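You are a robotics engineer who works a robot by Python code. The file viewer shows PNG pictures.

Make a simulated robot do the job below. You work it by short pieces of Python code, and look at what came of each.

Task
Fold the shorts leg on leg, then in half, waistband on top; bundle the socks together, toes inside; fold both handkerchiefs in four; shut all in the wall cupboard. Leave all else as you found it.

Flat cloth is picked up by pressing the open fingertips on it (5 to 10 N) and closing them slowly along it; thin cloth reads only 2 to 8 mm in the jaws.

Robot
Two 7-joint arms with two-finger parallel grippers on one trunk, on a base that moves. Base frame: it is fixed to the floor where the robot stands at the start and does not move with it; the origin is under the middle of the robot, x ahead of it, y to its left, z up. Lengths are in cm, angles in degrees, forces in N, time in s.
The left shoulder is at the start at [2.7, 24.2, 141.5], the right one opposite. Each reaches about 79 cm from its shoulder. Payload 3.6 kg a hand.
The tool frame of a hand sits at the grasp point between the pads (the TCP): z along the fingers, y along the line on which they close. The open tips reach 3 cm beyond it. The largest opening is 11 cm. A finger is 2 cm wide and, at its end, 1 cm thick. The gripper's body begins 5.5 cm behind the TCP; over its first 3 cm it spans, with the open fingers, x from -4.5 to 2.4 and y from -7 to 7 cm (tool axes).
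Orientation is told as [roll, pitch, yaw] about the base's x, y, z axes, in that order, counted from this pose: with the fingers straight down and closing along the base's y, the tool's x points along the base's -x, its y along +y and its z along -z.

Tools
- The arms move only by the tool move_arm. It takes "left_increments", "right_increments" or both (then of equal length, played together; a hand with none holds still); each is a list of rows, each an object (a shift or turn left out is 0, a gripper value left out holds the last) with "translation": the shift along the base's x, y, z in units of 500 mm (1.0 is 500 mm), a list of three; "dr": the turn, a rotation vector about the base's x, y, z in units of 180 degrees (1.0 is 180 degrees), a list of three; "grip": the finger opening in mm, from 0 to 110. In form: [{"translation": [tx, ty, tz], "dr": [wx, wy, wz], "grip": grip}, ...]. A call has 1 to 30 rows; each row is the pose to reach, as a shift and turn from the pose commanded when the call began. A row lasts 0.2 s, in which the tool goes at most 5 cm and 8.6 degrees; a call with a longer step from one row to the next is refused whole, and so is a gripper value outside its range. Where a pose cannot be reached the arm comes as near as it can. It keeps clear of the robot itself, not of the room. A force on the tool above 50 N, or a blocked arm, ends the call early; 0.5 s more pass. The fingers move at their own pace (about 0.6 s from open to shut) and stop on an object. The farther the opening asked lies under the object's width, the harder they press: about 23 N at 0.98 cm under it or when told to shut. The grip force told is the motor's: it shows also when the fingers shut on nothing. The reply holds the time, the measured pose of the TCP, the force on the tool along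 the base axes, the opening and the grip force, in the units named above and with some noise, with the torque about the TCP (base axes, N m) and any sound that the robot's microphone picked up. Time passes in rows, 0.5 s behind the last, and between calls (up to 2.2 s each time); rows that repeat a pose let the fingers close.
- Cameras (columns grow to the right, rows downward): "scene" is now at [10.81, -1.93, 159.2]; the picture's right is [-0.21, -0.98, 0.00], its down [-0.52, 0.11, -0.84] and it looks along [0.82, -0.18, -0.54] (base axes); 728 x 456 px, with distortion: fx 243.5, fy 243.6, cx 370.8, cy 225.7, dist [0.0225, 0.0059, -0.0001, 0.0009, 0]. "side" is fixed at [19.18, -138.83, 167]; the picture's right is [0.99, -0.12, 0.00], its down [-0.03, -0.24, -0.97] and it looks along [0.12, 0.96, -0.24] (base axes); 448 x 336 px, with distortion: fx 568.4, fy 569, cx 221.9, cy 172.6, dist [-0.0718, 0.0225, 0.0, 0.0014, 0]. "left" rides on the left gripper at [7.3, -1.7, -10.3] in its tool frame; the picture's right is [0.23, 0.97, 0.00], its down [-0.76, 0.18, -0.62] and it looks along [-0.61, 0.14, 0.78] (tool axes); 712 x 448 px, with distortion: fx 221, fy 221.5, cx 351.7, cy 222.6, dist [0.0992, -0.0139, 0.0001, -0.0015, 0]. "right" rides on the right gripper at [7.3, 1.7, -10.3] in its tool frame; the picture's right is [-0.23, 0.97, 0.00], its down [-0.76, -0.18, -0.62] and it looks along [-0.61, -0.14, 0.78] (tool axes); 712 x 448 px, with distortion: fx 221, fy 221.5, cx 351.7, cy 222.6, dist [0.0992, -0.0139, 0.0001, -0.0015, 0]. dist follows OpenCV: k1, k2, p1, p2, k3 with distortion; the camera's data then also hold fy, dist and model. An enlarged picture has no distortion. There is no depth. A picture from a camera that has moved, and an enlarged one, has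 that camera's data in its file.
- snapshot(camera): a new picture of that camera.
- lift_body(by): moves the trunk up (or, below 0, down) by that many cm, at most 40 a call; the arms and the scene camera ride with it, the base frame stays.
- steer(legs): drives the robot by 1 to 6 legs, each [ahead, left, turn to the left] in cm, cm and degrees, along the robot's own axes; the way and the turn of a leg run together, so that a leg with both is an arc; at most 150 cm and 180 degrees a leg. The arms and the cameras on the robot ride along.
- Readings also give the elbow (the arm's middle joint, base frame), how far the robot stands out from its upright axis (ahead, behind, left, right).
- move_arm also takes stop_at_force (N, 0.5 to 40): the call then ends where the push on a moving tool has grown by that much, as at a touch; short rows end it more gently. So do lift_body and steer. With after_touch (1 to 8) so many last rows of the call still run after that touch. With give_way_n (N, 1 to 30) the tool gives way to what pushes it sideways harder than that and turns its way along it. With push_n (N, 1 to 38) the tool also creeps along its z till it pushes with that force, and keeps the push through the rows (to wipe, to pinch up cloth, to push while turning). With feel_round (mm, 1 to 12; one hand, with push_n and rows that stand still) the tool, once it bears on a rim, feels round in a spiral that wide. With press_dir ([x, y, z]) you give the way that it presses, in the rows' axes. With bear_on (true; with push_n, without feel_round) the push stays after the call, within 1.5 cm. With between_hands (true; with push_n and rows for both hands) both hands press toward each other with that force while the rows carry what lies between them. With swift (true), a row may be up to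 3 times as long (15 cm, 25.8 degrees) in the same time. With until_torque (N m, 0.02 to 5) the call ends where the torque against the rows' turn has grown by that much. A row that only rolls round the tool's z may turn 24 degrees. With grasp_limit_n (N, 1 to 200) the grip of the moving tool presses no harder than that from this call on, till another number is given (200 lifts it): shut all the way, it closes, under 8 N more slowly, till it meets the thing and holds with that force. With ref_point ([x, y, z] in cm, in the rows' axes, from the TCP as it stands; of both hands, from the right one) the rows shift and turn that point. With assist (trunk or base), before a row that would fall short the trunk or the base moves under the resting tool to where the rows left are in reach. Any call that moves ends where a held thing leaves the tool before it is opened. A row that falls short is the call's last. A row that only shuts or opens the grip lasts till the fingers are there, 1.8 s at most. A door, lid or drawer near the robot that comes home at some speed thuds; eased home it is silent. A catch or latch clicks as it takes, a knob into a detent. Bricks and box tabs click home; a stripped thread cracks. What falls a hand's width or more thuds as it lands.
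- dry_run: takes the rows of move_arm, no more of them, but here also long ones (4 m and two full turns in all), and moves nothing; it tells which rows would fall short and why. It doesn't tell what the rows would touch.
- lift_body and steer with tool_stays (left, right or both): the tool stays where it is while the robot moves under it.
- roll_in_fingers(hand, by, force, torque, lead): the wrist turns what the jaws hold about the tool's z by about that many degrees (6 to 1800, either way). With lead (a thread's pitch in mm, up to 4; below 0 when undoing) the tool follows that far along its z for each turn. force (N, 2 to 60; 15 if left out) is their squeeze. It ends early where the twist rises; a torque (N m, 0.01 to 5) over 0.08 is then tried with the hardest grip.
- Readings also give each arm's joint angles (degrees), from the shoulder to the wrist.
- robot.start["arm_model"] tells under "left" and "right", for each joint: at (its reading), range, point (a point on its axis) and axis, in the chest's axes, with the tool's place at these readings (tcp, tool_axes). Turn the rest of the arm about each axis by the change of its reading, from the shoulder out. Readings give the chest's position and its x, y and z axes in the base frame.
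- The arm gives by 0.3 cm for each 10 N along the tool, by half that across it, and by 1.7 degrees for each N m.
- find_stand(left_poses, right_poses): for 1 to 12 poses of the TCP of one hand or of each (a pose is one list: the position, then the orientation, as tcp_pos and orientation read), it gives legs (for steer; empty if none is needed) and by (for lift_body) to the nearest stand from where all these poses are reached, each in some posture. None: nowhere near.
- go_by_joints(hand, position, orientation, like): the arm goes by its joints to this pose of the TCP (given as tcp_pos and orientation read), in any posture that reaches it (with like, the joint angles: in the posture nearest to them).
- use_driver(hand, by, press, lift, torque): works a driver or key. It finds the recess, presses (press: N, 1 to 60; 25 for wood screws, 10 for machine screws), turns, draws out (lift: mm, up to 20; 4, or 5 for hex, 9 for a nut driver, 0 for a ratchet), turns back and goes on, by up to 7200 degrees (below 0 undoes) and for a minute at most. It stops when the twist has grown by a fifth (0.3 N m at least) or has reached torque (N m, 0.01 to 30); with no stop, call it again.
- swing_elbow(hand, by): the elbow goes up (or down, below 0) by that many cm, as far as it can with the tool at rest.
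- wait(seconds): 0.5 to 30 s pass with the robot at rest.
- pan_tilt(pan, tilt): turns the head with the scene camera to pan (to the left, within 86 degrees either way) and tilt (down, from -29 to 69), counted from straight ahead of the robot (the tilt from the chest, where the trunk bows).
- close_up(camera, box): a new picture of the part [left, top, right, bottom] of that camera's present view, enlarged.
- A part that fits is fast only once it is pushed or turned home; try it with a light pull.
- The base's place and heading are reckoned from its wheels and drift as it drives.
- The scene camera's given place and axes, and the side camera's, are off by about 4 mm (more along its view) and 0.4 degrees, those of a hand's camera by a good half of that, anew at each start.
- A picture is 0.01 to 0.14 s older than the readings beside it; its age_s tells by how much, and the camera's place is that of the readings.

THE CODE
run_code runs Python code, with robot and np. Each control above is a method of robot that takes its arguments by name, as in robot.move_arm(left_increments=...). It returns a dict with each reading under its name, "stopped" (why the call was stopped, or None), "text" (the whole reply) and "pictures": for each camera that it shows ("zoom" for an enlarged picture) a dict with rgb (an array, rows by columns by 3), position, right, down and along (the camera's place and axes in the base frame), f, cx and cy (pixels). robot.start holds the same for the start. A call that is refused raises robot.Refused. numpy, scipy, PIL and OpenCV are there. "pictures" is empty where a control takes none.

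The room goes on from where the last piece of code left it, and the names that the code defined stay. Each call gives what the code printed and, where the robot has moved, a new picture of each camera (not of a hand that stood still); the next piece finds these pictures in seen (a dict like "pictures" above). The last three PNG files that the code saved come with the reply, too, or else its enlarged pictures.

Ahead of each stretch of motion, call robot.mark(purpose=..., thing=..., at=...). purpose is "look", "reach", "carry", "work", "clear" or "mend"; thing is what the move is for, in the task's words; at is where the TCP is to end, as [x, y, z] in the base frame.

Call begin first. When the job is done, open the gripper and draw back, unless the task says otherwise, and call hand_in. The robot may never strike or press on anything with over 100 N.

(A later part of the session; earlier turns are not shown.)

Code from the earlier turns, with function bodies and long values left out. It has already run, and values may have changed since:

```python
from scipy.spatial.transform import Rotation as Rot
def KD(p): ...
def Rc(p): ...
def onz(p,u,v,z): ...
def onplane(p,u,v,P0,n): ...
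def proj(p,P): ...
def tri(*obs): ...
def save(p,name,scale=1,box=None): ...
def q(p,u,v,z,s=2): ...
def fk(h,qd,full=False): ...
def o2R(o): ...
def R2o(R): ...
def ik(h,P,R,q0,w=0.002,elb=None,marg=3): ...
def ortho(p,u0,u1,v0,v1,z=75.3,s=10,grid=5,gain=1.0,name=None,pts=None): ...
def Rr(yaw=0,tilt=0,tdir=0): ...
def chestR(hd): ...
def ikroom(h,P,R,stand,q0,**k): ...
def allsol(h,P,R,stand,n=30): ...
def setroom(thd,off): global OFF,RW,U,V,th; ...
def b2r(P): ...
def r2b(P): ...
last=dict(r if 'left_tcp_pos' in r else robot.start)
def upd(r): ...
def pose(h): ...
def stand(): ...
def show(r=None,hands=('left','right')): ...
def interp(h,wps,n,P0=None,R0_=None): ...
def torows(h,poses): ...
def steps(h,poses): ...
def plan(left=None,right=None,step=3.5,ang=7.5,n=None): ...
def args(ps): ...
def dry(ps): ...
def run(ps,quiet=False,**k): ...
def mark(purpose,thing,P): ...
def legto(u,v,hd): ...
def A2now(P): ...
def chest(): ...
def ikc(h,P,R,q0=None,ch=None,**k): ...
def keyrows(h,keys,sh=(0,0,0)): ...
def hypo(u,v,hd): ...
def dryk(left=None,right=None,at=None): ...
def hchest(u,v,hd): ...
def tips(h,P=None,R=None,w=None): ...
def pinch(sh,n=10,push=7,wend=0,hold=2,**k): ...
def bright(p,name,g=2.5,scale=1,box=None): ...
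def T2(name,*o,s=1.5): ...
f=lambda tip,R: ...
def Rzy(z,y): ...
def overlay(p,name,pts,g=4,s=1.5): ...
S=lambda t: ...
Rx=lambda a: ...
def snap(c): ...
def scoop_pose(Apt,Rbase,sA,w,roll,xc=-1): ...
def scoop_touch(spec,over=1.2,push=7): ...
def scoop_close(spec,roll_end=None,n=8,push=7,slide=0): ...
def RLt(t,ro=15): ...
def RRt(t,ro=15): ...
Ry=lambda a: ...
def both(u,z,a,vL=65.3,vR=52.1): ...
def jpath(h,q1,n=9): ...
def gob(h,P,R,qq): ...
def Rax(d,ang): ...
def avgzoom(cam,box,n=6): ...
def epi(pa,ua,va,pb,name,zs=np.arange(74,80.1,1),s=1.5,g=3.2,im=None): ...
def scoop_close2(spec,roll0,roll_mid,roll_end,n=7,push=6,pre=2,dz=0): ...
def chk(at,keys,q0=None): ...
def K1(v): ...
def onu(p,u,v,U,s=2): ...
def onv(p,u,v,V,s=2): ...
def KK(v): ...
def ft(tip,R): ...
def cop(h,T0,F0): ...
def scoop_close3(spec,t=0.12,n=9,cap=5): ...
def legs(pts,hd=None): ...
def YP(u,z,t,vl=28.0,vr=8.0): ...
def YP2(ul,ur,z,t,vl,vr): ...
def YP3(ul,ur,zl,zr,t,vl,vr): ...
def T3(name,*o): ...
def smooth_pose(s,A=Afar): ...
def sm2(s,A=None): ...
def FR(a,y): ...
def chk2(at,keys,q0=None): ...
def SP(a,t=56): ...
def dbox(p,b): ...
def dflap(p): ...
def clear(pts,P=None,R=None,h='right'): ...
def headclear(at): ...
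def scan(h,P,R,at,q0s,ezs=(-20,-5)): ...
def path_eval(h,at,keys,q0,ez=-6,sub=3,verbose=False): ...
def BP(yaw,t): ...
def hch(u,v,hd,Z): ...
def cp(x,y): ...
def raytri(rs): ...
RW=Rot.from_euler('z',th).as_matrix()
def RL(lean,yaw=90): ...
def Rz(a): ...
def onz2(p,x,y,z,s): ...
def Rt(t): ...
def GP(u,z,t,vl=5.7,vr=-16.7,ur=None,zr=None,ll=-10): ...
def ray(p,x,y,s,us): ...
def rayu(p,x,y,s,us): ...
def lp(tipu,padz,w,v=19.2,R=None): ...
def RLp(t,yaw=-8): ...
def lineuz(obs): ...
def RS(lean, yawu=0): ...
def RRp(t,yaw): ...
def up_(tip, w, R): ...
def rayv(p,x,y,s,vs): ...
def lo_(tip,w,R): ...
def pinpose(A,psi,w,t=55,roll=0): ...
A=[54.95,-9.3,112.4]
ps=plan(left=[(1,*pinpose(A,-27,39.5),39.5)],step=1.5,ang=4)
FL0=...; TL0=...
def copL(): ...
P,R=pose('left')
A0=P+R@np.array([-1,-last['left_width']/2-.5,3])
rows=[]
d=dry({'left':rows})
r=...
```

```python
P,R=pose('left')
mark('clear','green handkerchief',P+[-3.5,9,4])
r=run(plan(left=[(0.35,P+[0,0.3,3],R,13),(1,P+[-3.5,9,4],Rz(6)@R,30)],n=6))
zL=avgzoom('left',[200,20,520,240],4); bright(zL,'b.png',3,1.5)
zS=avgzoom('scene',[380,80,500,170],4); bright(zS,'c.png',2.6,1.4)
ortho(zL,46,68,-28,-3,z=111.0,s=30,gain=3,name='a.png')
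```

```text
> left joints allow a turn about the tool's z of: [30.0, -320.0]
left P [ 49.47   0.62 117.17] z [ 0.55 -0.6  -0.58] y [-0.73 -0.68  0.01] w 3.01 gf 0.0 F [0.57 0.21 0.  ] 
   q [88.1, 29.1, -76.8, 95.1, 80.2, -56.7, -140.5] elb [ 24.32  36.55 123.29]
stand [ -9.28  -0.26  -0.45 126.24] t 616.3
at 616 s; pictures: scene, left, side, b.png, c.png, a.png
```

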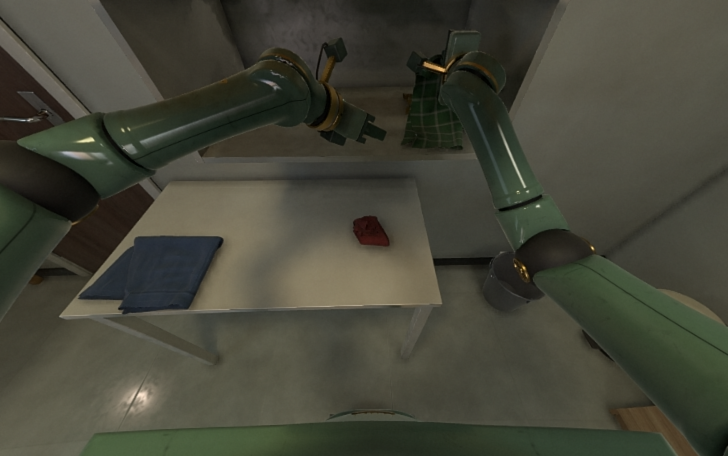

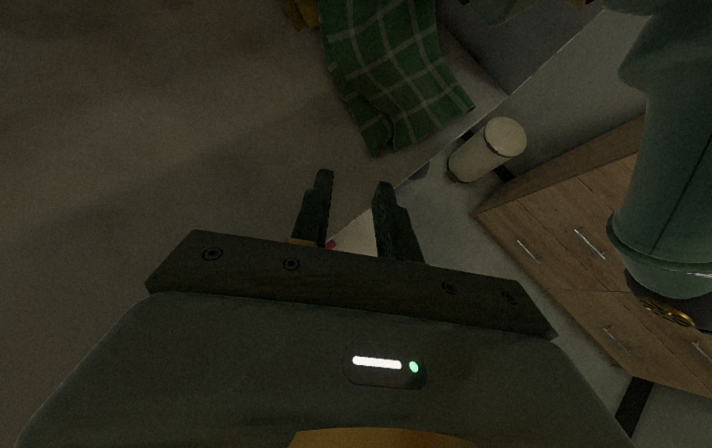

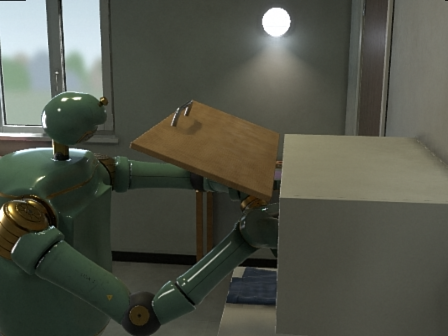

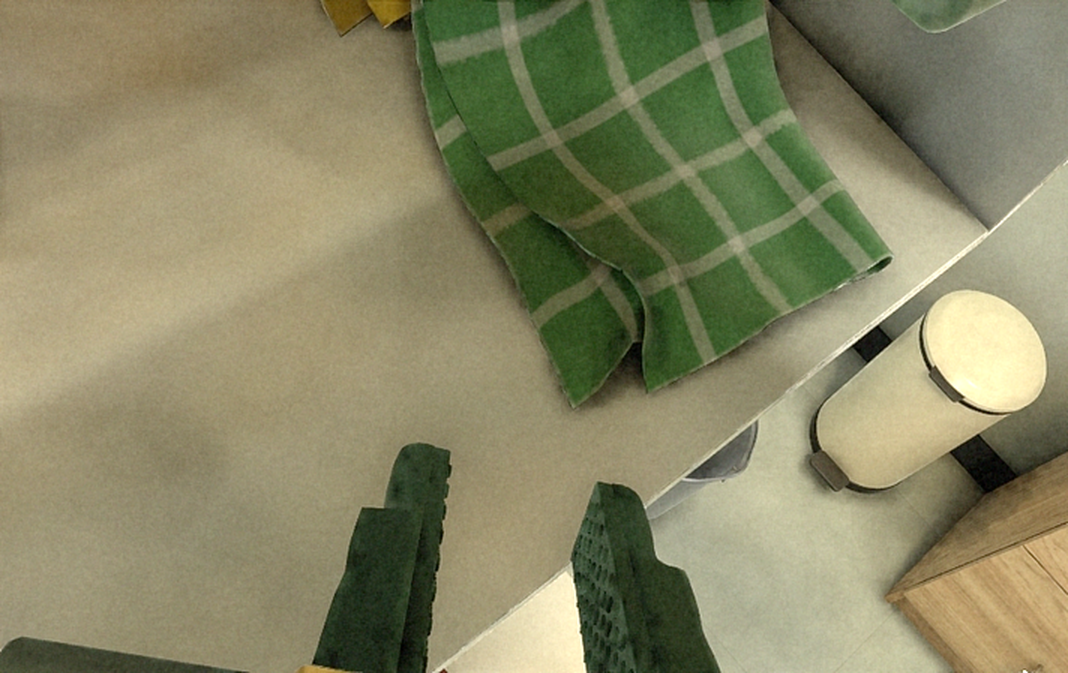

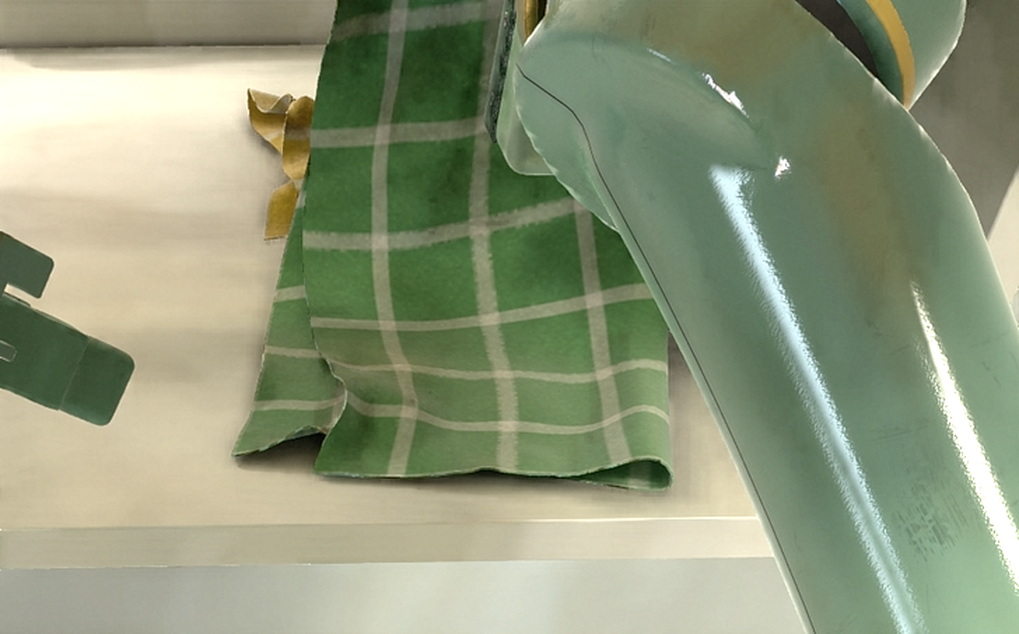

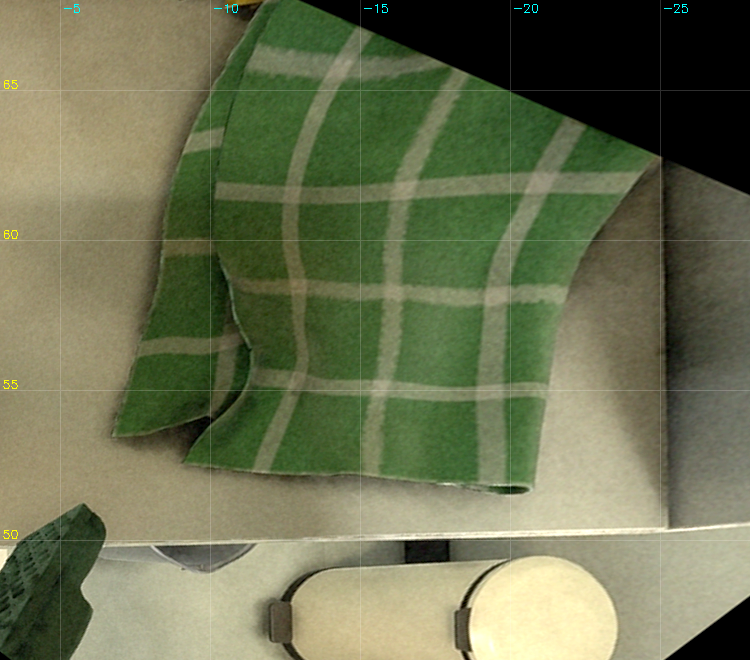

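```python
mark('work','green handkerchief',ft([55.3,-14.3,113],RLp(55,-3))[0])
ps=plan(right=[(0.2,*ft([68,-16,122.9],RLp(84,-3))),(0.45,*ft([65.8,-15.3,121.6],RLp(78,-3))),(0.75,*ft([62,-14.8,120.2],RLp(71,-3))),(1,*ft([58.8,-14.6,118.3],RLp(65,-3)))],n=14)
d=dry(ps)
if 'every row' in d['text']:
    r=run(ps)
    zL=avgzoom('left',[230,0,560,220],4); bright(zL,'b.png',3,1.5)
    zS=avgzoom('scene',[380,70,500,170],4); bright(zS,'c.png',2.6,1.4)
    pR=snap('right'); bright(pR,'a.png',2.8,1.5)
```

```text
DRY 14 every row is in reach
  > right joints allow a turn about the tool's z of: [60.0, -360.0]
right P [ 56.07 -14.47 119.53] z [ 0.91 -0.05 -0.42] y [ 0.42 -0.02  0.91] w 0.21 gf 22.7 F [-0.29  0.45  0.5 ] 
   q [52.4, -2.9, -17.2, 95.4, 18.7, -95.9, 137.6] elb [ 20.19 -21.99 107.11]
stand [ -9.29  -0.25  -0.45 126.22] t 619.7
at 620 s; pictures: scene, right, side, b.png, c.png, a.png
```

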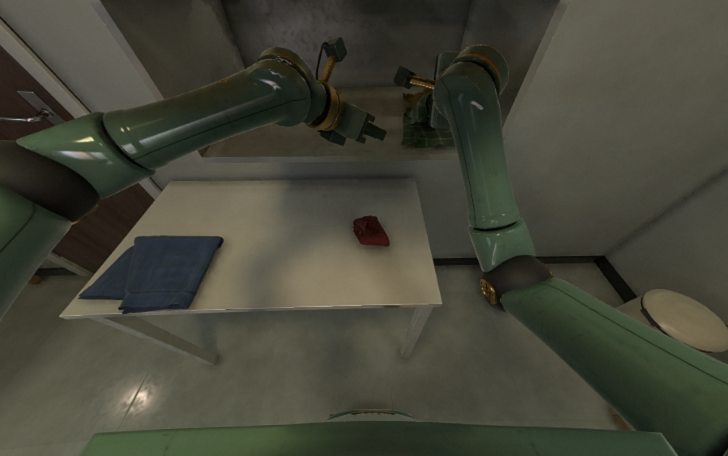

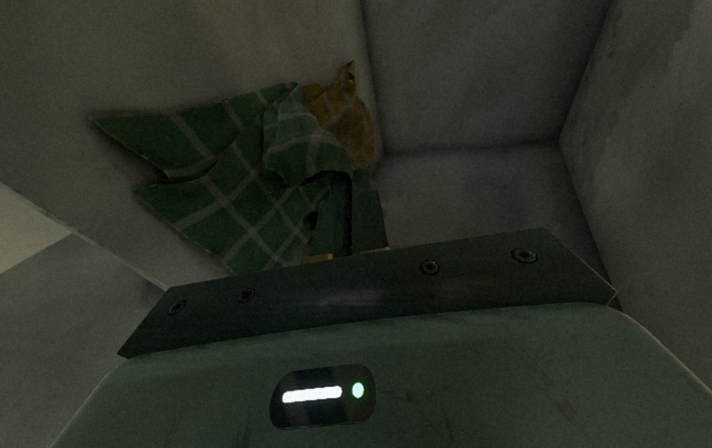

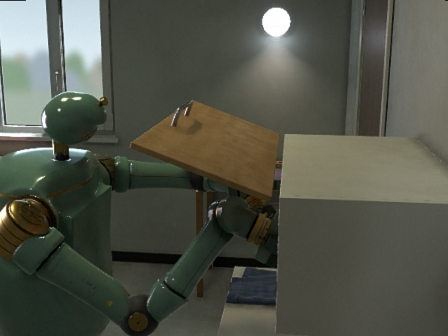

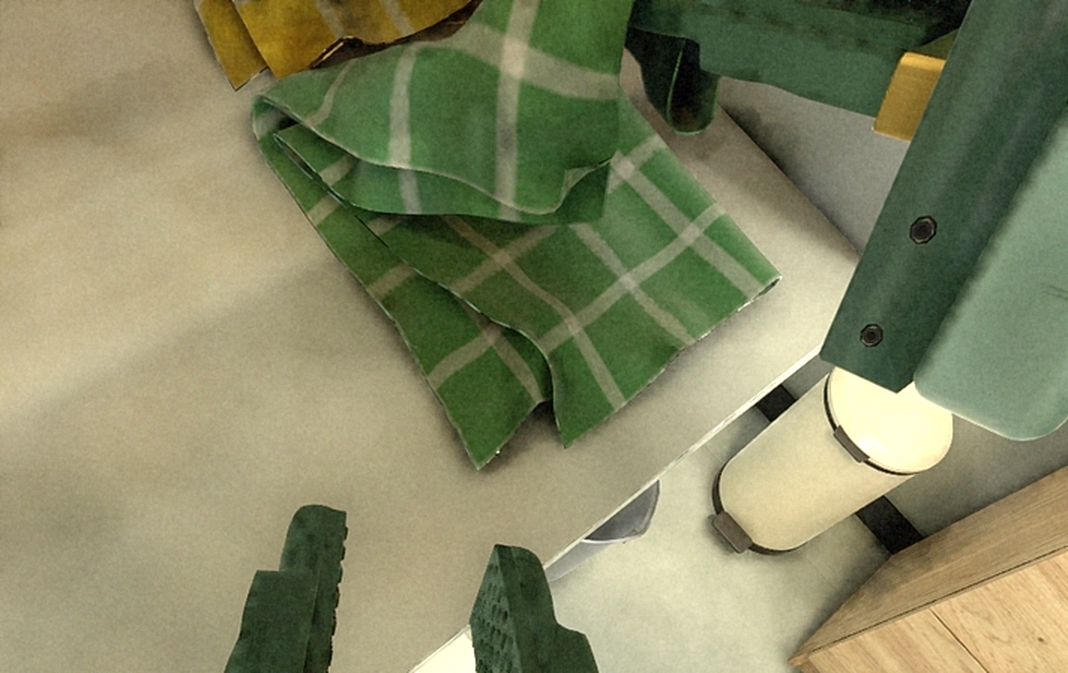

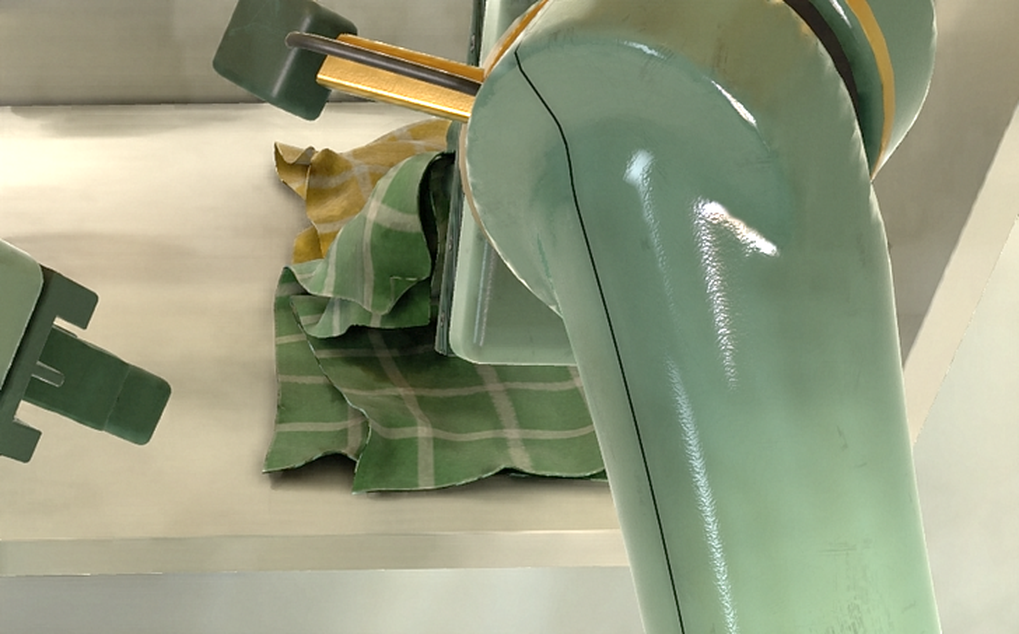

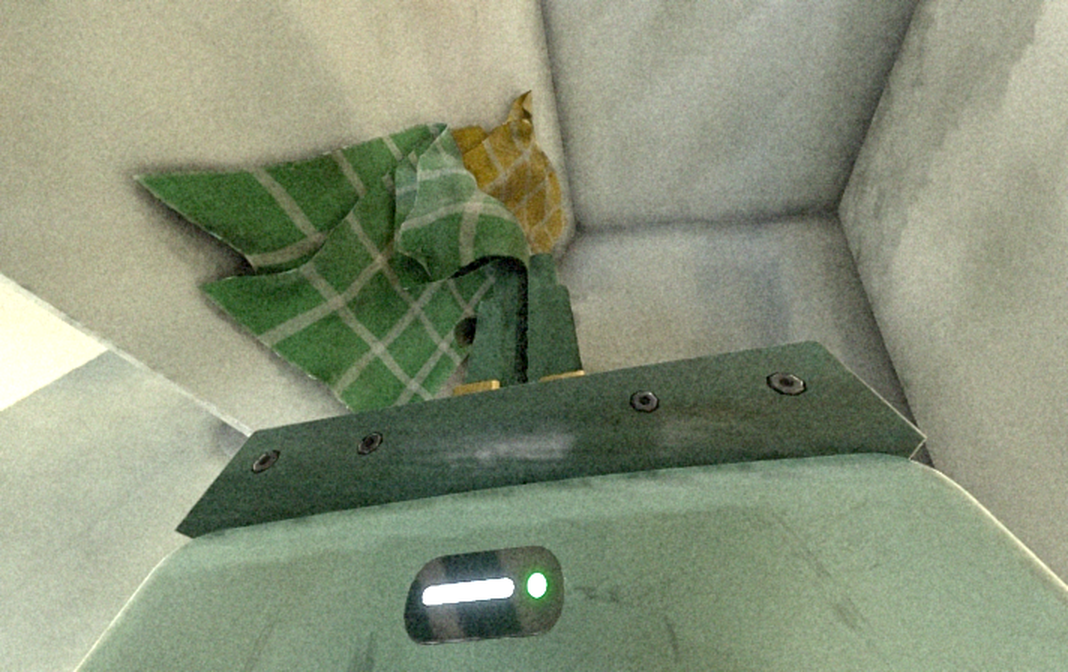

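```python
T3('inner L corner',(zL,604,218,1.5),(zS,430,322,1.4))
T3('inner L corner',(zL,604,218,1.5),(pR,402,290,1.5))
T3('outer L corner',(zL,612,160,1.5),(zS,428,275,1.4))
T3('outer L corner',(zL,612,160,1.5),(pR,433,280,1.5))
T3('R loop',(zL,690,133,1.5),(pR,460,340,1.5))
T3('tail L1',(zL,478,468,1.5),(pR,135,177,1.5))
T3('tail L2',(zL,567,447,1.5),(pR,201,287,1.5))
T3('crease L',(zL,255,97,1.5),(pR,445,125,1.5))
for n_,xy in [('L1',(135,177)),('L2',(201,287)),('hem',(345,405)),('lip',(20,287)),('lip2',(230,415))]: print(n_,q(pR,*xy,110.6,1.5),q(pR,*xy,111.1,1.5))
for n_,xy in [('L1',(478,468)),('L2',(567,447)),('R',(781,279)),('lip',(600,522))]: print(n_,q(zL,*xy,111.0,1.5))
pL=snap('left'); bright(pL,'a.png',3,1.5)
```

```text
inner L corner [ 56.44 -13.23 114.18] [0.01, 0.01]
inner L corner [ 56.24 -13.26 113.92] [0.31, 0.31]
outer L corner [ 56.89 -12.99 115.65] [0.01, 0.01]
outer L corner [ 56.77 -13.08 115.36] [0.29, 0.29]
R loop [ 56.83 -16.8  114.85] [0.2, 0.2]
tail L1 [ 53.26  -7.32 110.28] [0.3, 0.3]
tail L2 [ 52.29 -10.45 110.09] [0.3, 0.3]
crease L [ 67.77  -9.66 110.31] [0.38, 0.38]
L1 [ 52.83  -7.29 110.6 ] [ 52.66  -7.26 111.1 ]
L2 [ 51.85 -10.29 110.6 ] [ 51.71 -10.16 111.1 ]
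hem [ 52.19 -17.34 110.6 ] [ 52.04 -16.98 111.1 ]
lip [ 49.37  -8.54 110.6 ] [ 49.32  -8.48 111.1 ]
lip2 [ 49.5  -14.13 110.6 ] [ 49.44 -13.88 111.1 ]
L1 [ 53.36  -6.93 111.  ]
L2 [ 52.38  -9.79 111.  ]
R [ 53.03 -21.35 111.  ]
lip [ 49.94  -8.95 111.  ]
at 620 s; pictures: a.png
```

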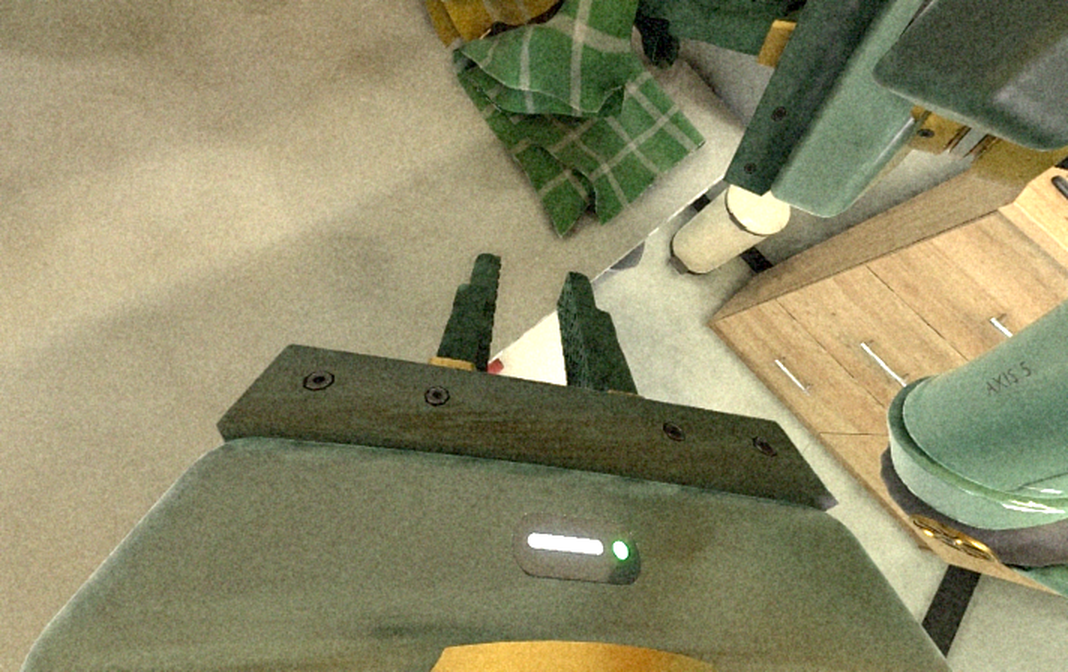

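```python
k=ft([55.8,-14.5,116.7],RLp(53,-3))
print(path_eval('right',stand(),[k],last['right_joint angles'],ez=None,verbose=True))
ps=plan(right=[(1,*k)],n=5)
d=dry(ps)
if 'every row' in d['text']:
    r=run(ps)
    zL=avgzoom('left',[260,0,560,200],4); bright(zL,'b.png',3,1.5)
    zS=avgzoom('scene',[380,70,500,170],4); bright(zS,'c.png',2.6,1.4)
    pR=snap('right'); bright(pR,'a.png',2.8,1.5)
```

```text
[ 53. -14. 119.] [  53.  -12.  -10.   97.   24. -115.  138.] e 0.0 elb [ 20. -18. 108.] wr [ 38. -14. 130.] d 44 (1.9, 'flap18')
(0.0, 11, (1.9, 'flap18'), array([  52.96,  -11.54,  -10.3 ,   96.94,   24.04, -115.37,  138.37]))
DRY 5 every row is in reach
  > right joints allow a turn about the tool's z of: [50.0, -360.0]
right P [ 53.41 -14.37 118.62] z [ 0.8  -0.04 -0.6 ] y [ 0.6  -0.03  0.8 ] w 0.21 gf 22.9 F [0.   0.51 0.5 ] 
   q [53.4, -9.7, -10.6, 96.7, 26.1, -115.4, 139.0] elb [ 20.26 -18.7  107.88]
stand [ -9.28  -0.26  -0.45 126.27] t 621.2
at 622 s; pictures: scene, right, side, b.png, c.png, a.png
```

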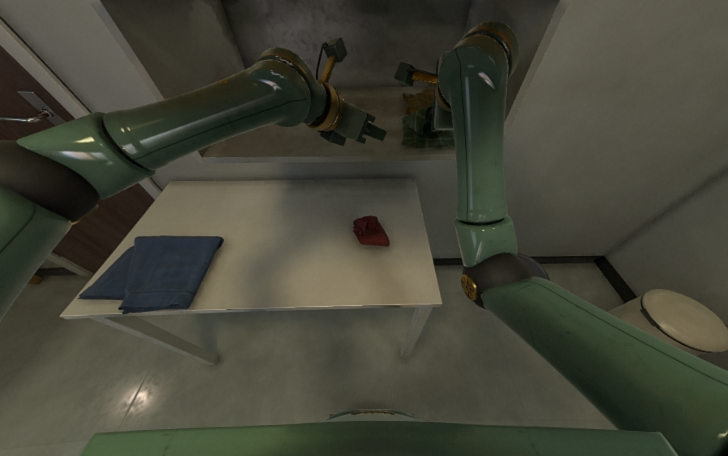

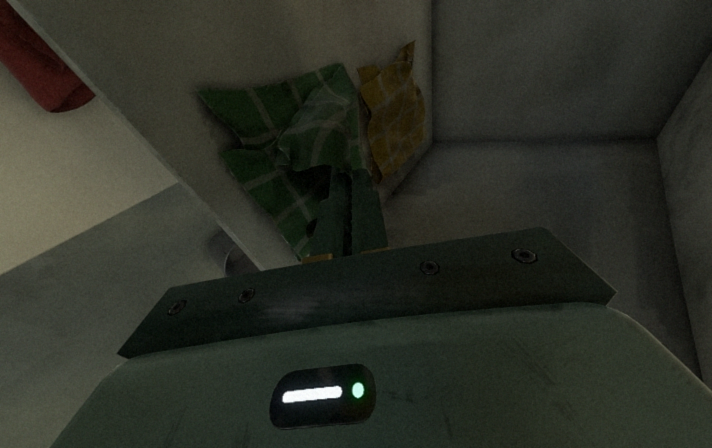

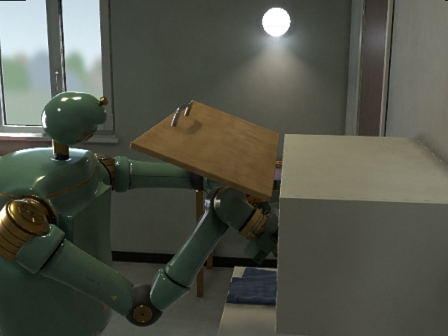

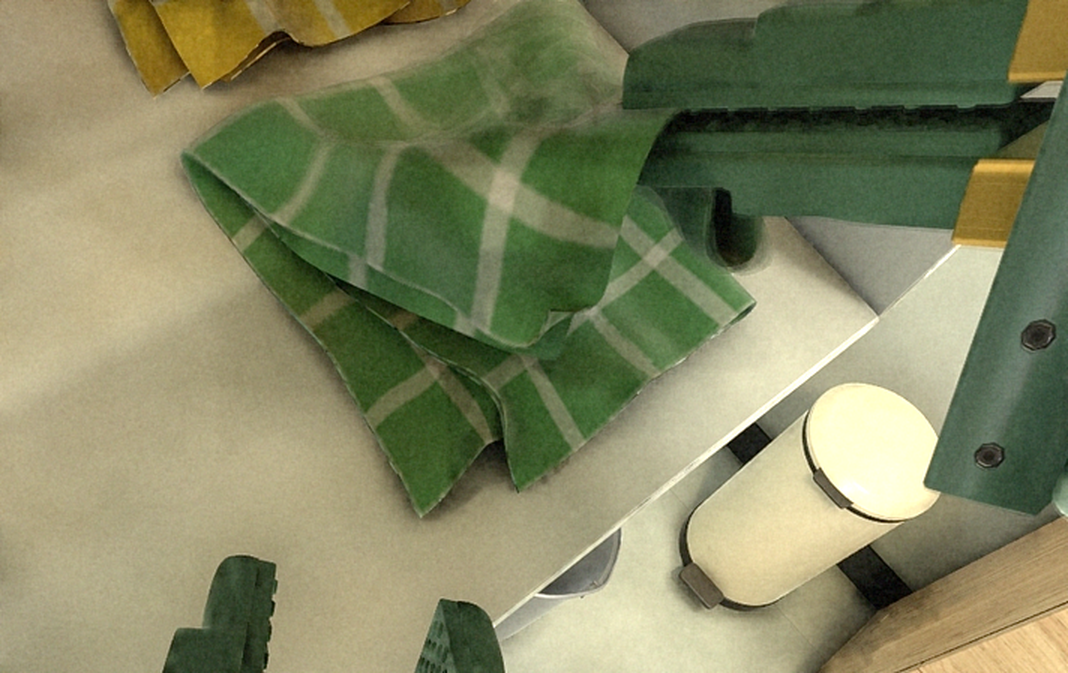

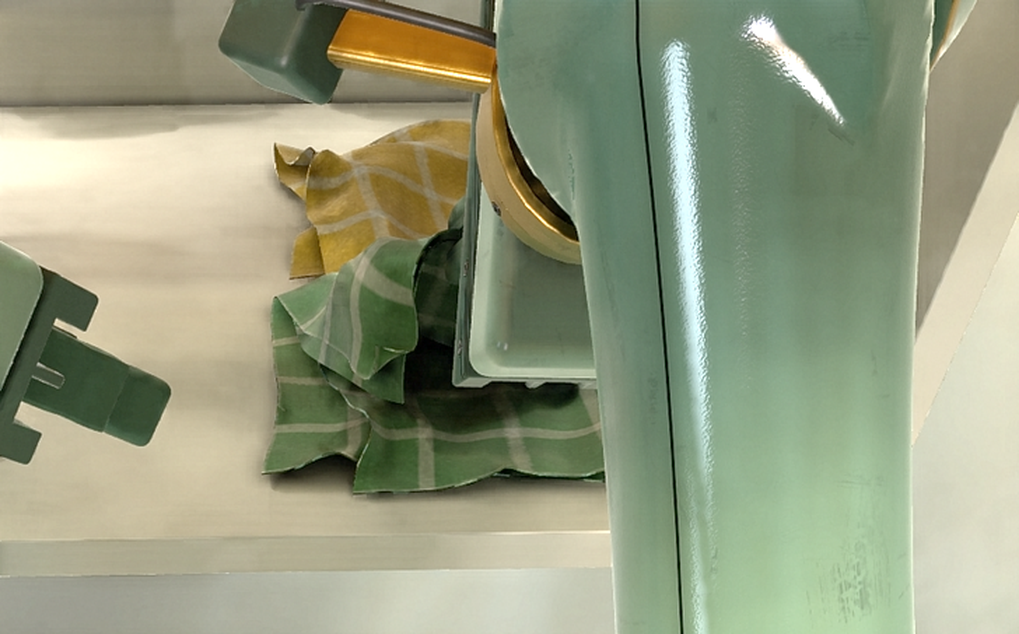

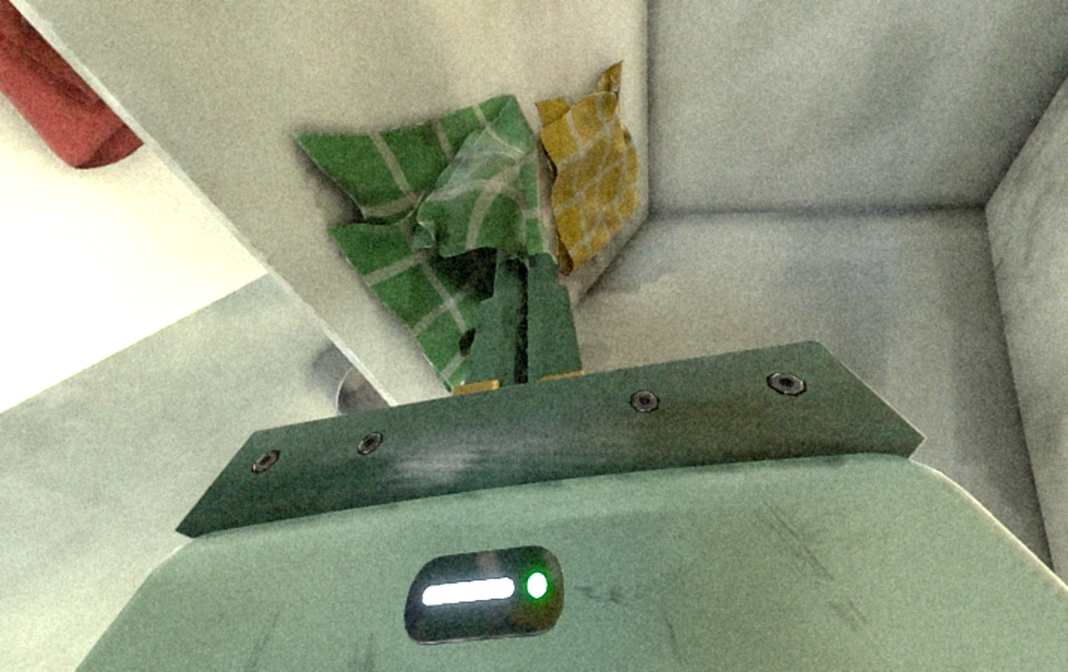

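```python
zL=avgzoom('left',[330,20,510,150],5); bright(zL,'b.png',3.2,1.5)
zR=avgzoom('right',[220,80,400,260],5); bright(zR,'a.png',3.6,1.5)
zS=avgzoom('scene',[395,100,465,160],5); bright(zS,'c.png',3,1.4)
```

```text
at 622 s; pictures: b.png, a.png, c.png
```

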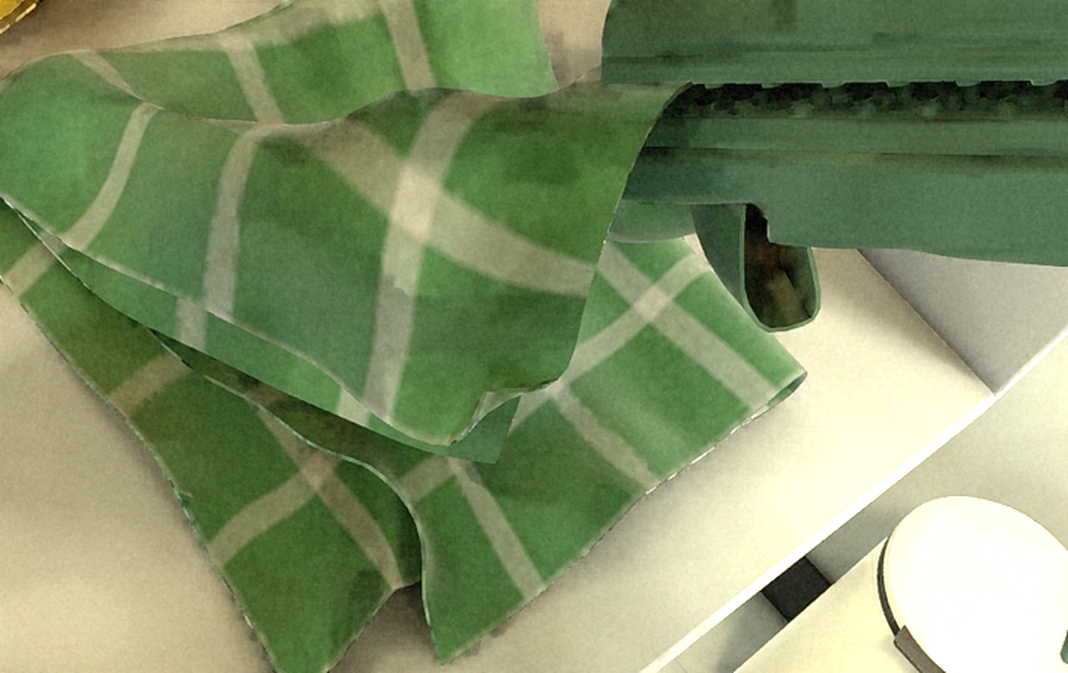

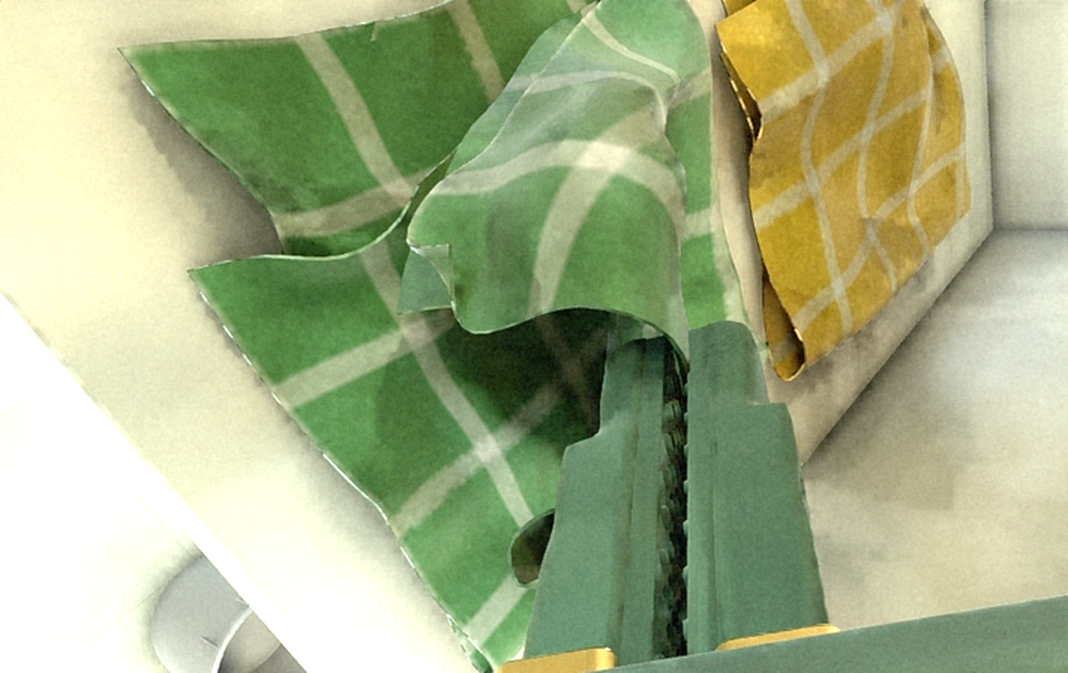

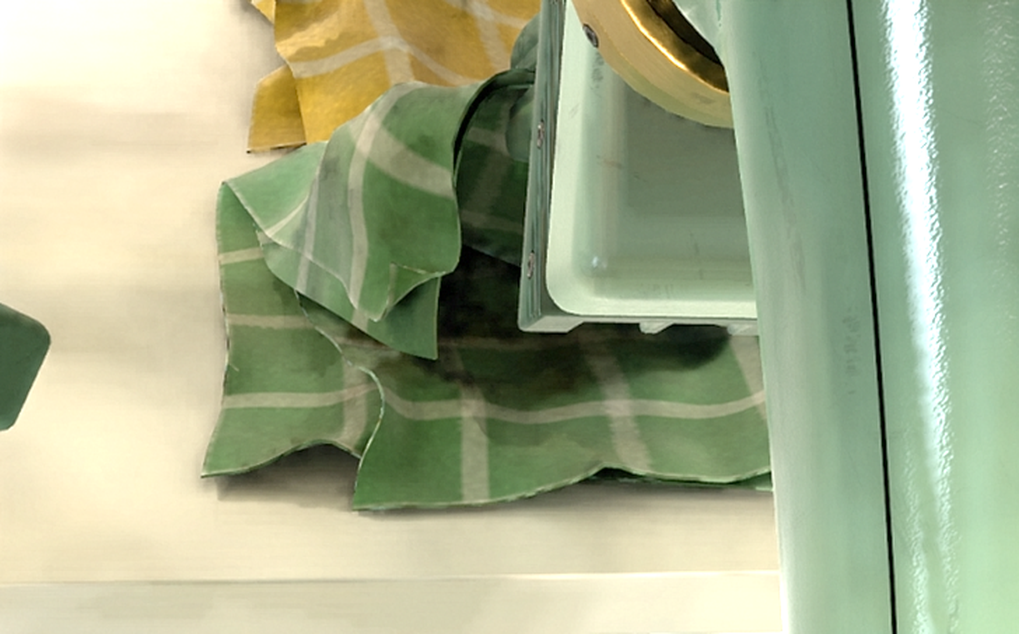

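```python
T3('inner L',(zL,497,463,1.5),(zR,397,313,1.5),(zS,436,359,1.4))
T3('inner L',(zL,497,463,1.5),(zR,397,313,1.5))
T3('outer L fold',(zL,450,444,1.5),(zR,408,243,1.5))
T3('outer L corner',(zL,485,390,1.5),(zR,448,246,1.5))
T3('outer L hem',(zL,556,380,1.5),(zR,470,331,1.5))
T3('R loop',(zL,785,331,1.5),(zR,512,560,1.5))
T3('x stripe',(zL,412,200,1.5),(zR,595,157,1.5))
T3('L1',(zL,400,588,1.5),(zR,285,254,1.5))
T3('L2',(zL,441,662,1.5),(zR,188,270,1.5))
```

```text
inner L [ 54.17 -12.21 112.34] [0.29, 0.35, 0.09]
inner L [ 54.21 -12.26 112.19] [0.32, 0.32]
outer L fold [ 54.7  -11.14 112.79] [0.32, 0.32]
outer L corner [ 54.6  -11.1  114.07] [0.33, 0.33]
outer L hem [ 54.24 -12.47 114.02] [0.25, 0.25]
R loop [ 52.61 -16.23 114.63] [0.28, 0.28]
x stripe [ 56.96 -10.7  115.61] [0.39, 0.39]
L1 [ 54.13 -11.19 109.49] [0.33, 0.33]
L2 [ 52.33 -10.52 109.85] [0.36, 0.36]
at 622 s; pictures: none, as the robot has not moved
```

```python
def RF(t,roll,yaw=-3): return RLp(t,yaw)@Rot.from_euler('z',roll,degrees=True).as_matrix()
print(RF(53,-40))
ps=plan(right=[(0.25,*ft([56.1,-11.8,116.6],RF(53,0))),(0.45,*ft([55.7,-11.7,115.1],RF(52,-6))),(0.75,*ft([55.0,-13.2,114.2],RF(51,-28))),(1,*ft([54.4,-14.7,113.4],RF(50,-42)))],n=16)
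d=dry(ps)
if 'every row' in d['text']:
    r=run(ps)
    upd(robot.wait(seconds=0.5)) if False else None
    zL=avgzoom('left',[280,10,540,190],4); bright(zL,'b.png',3,1.5)
    zS=avgzoom('scene',[385,90,485,165],4); bright(zS,'c.png',2.8,1.4)
    zR=avgzoom('right',[200,60,480,270],4); bright(zR,'a.png',3.2,1.5)
```

```text
[[-0.35  0.49  0.8 ]
 [ 0.79  0.62 -0.04]
 [-0.51  0.61 -0.6 ]]
DRY 16 every row is in reach
  > right joints allow a turn about the tool's z of: [90.0, -320.0]
right P [ 52.13 -14.57 115.26] z [ 0.76 -0.04 -0.65] y [0.52 0.64 0.57] w 0.21 gf 23.1 F [-0.19  0.47  0.3 ] 
   q [52.2, 0.8, -20.7, 98.8, 38.5, -119.4, 111.0] elb [ 20.12 -23.82 106.9 ]
stand [ -9.29  -0.25  -0.45 126.24] t 625.6
at 626 s; pictures: scene, right, side, b.png, c.png, a.png
```

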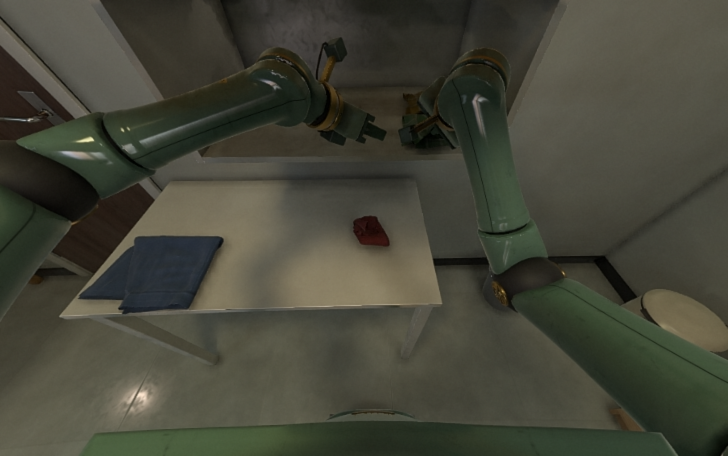

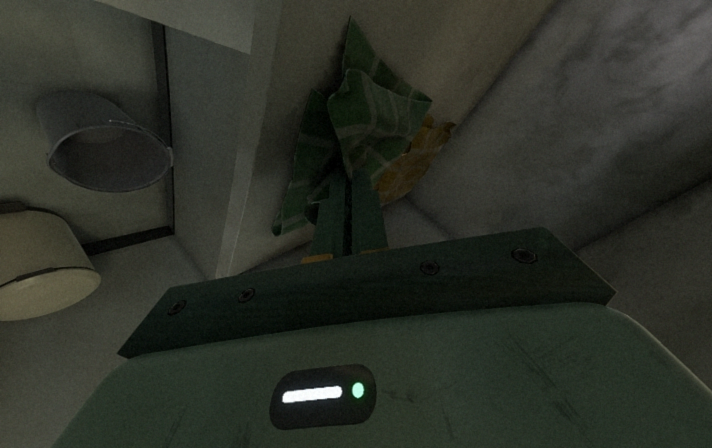

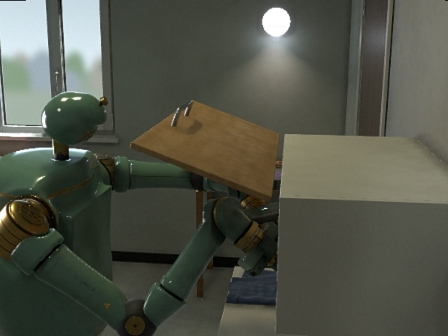

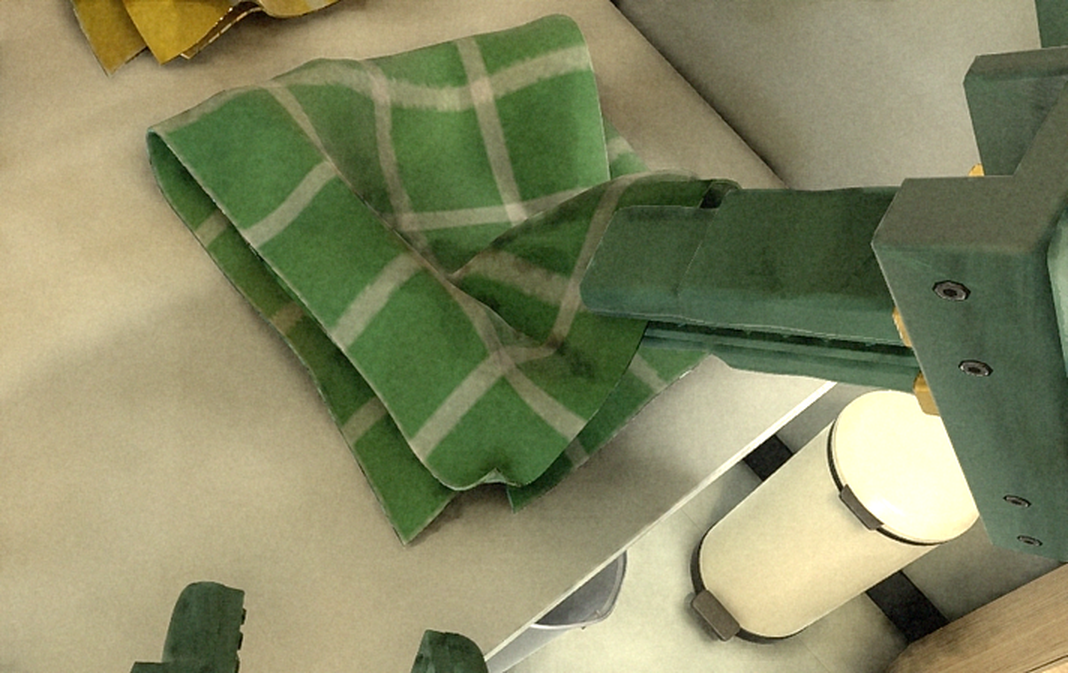

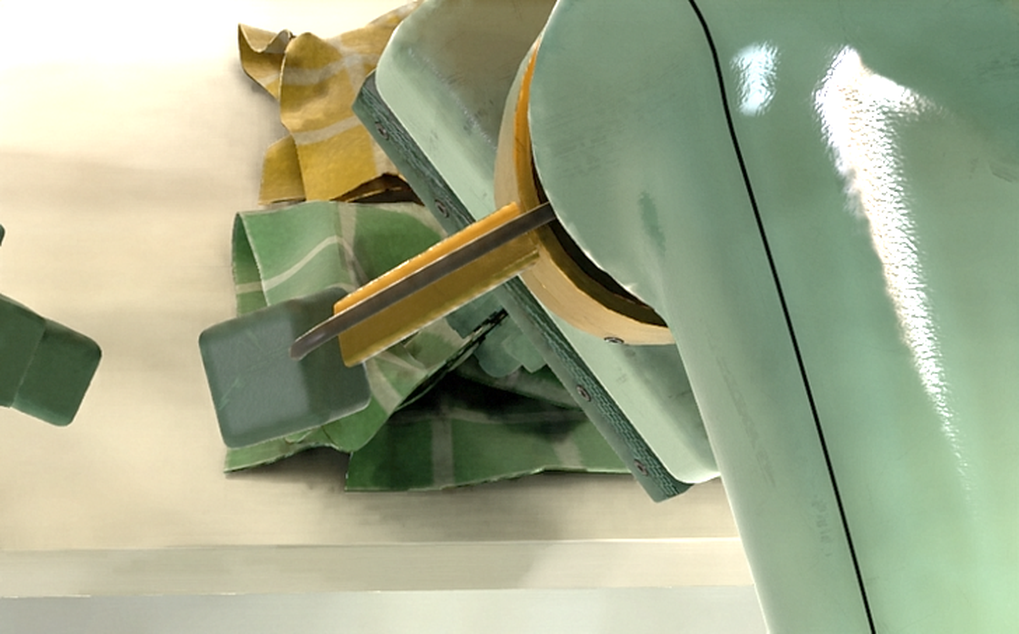

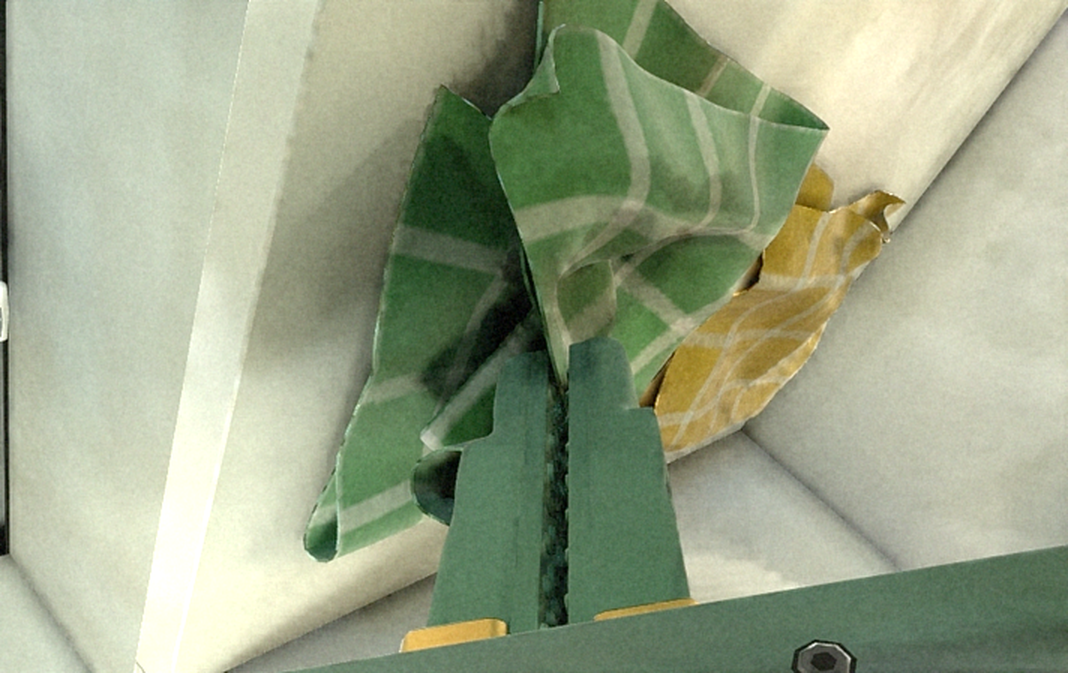

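```python
T3('R loop',(zL,728,186,1.5),(zR,440,520,1.5))
T3('outer L corner',(zL,497,472,1.5),(zR,555,92,1.5))
T3('crease L',(zL,147,135,1.5),(zR,828,129,1.5))
T3('L2',(zL,512,511,1.5),(zR,443,86,1.5))
T3('stripe',(zL,505,358,1.5),(zR,635,205,1.5))
ortho(zL,46,70,-28,-3,z=111.5,s=28,gain=3,name='a.png')
P,R=pose('right'); print(P+3*R[:,2]); print(proj(zL,r2b(np.array([P+R@np.array([1,1.1,3.]),P+R@np.array([1,0.1,3.])])))*1.5)
```

```text
R loop [ 56.71 -22.38 110.98] [0.51, 0.51]
outer L corner [ 53.34  -9.99 110.98] [0.17, 0.17]
crease L [ 66.45  -9.06 110.46] [0.07, 0.07]
L2 [ 52.69 -10.9  109.3 ] [0.2, 0.2]
stripe [ 55.16 -11.13 112.33] [0.23, 0.23]
[ 54.41 -14.69 113.32]
[[593.83 314.05]
 [613.63 336.94]]
at 626 s; pictures: a.png
```

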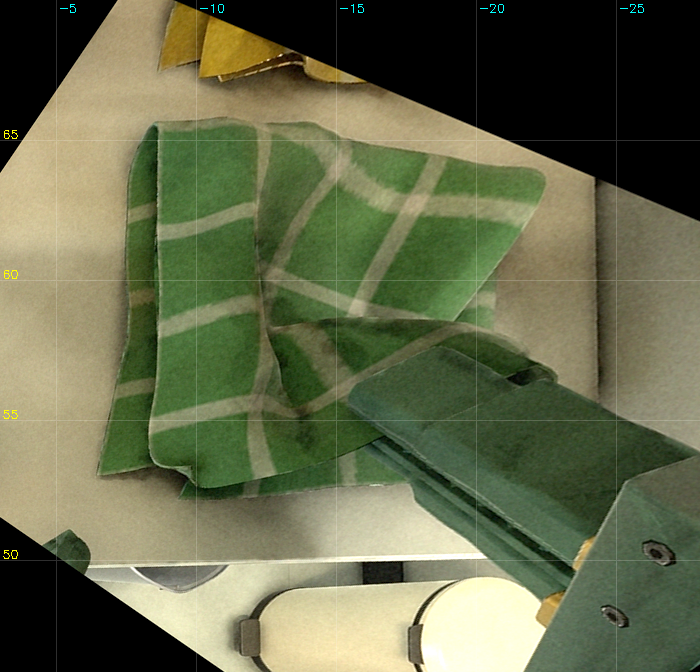

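```python
ps=plan(right=[(0.6,*ft([53.0,-15.9,113.3],RF(49,-38))),(1,*ft([52.5,-16.2,112.6],RF(47,-15)))],n=8)
d=dry(ps)
if 'every row' in d['text']:
    r=run(ps)
    zL=avgzoom('left',[280,10,540,190],4); bright(zL,'b.png',3,1.5)
    ortho(zL,46,70,-28,-3,z=111.5,s=28,gain=3,name='c.png')
    zR=avgzoom('right',[200,60,480,270],4); bright(zR,'a.png',3.2,1.5)
```

```text
DRY 8 every row is in reach
  > right joints allow a turn about the tool's z of: [60.0, -350.0]
right P [ 50.29 -16.12 114.61] z [ 0.73 -0.04 -0.68] y [0.67 0.23 0.71] w 0.21 gf 22.9 F [-0.23  0.67  0.5 ] 
   q [47.7, -6.7, -11.1, 103.2, 34.2, -124.8, 129.4] elb [ 18.52 -20.25 105.3 ]
stand [ -9.29  -0.25  -0.45 126.22] t 627.6
at 628 s; pictures: scene, right, side, b.png, c.png, a.png
```

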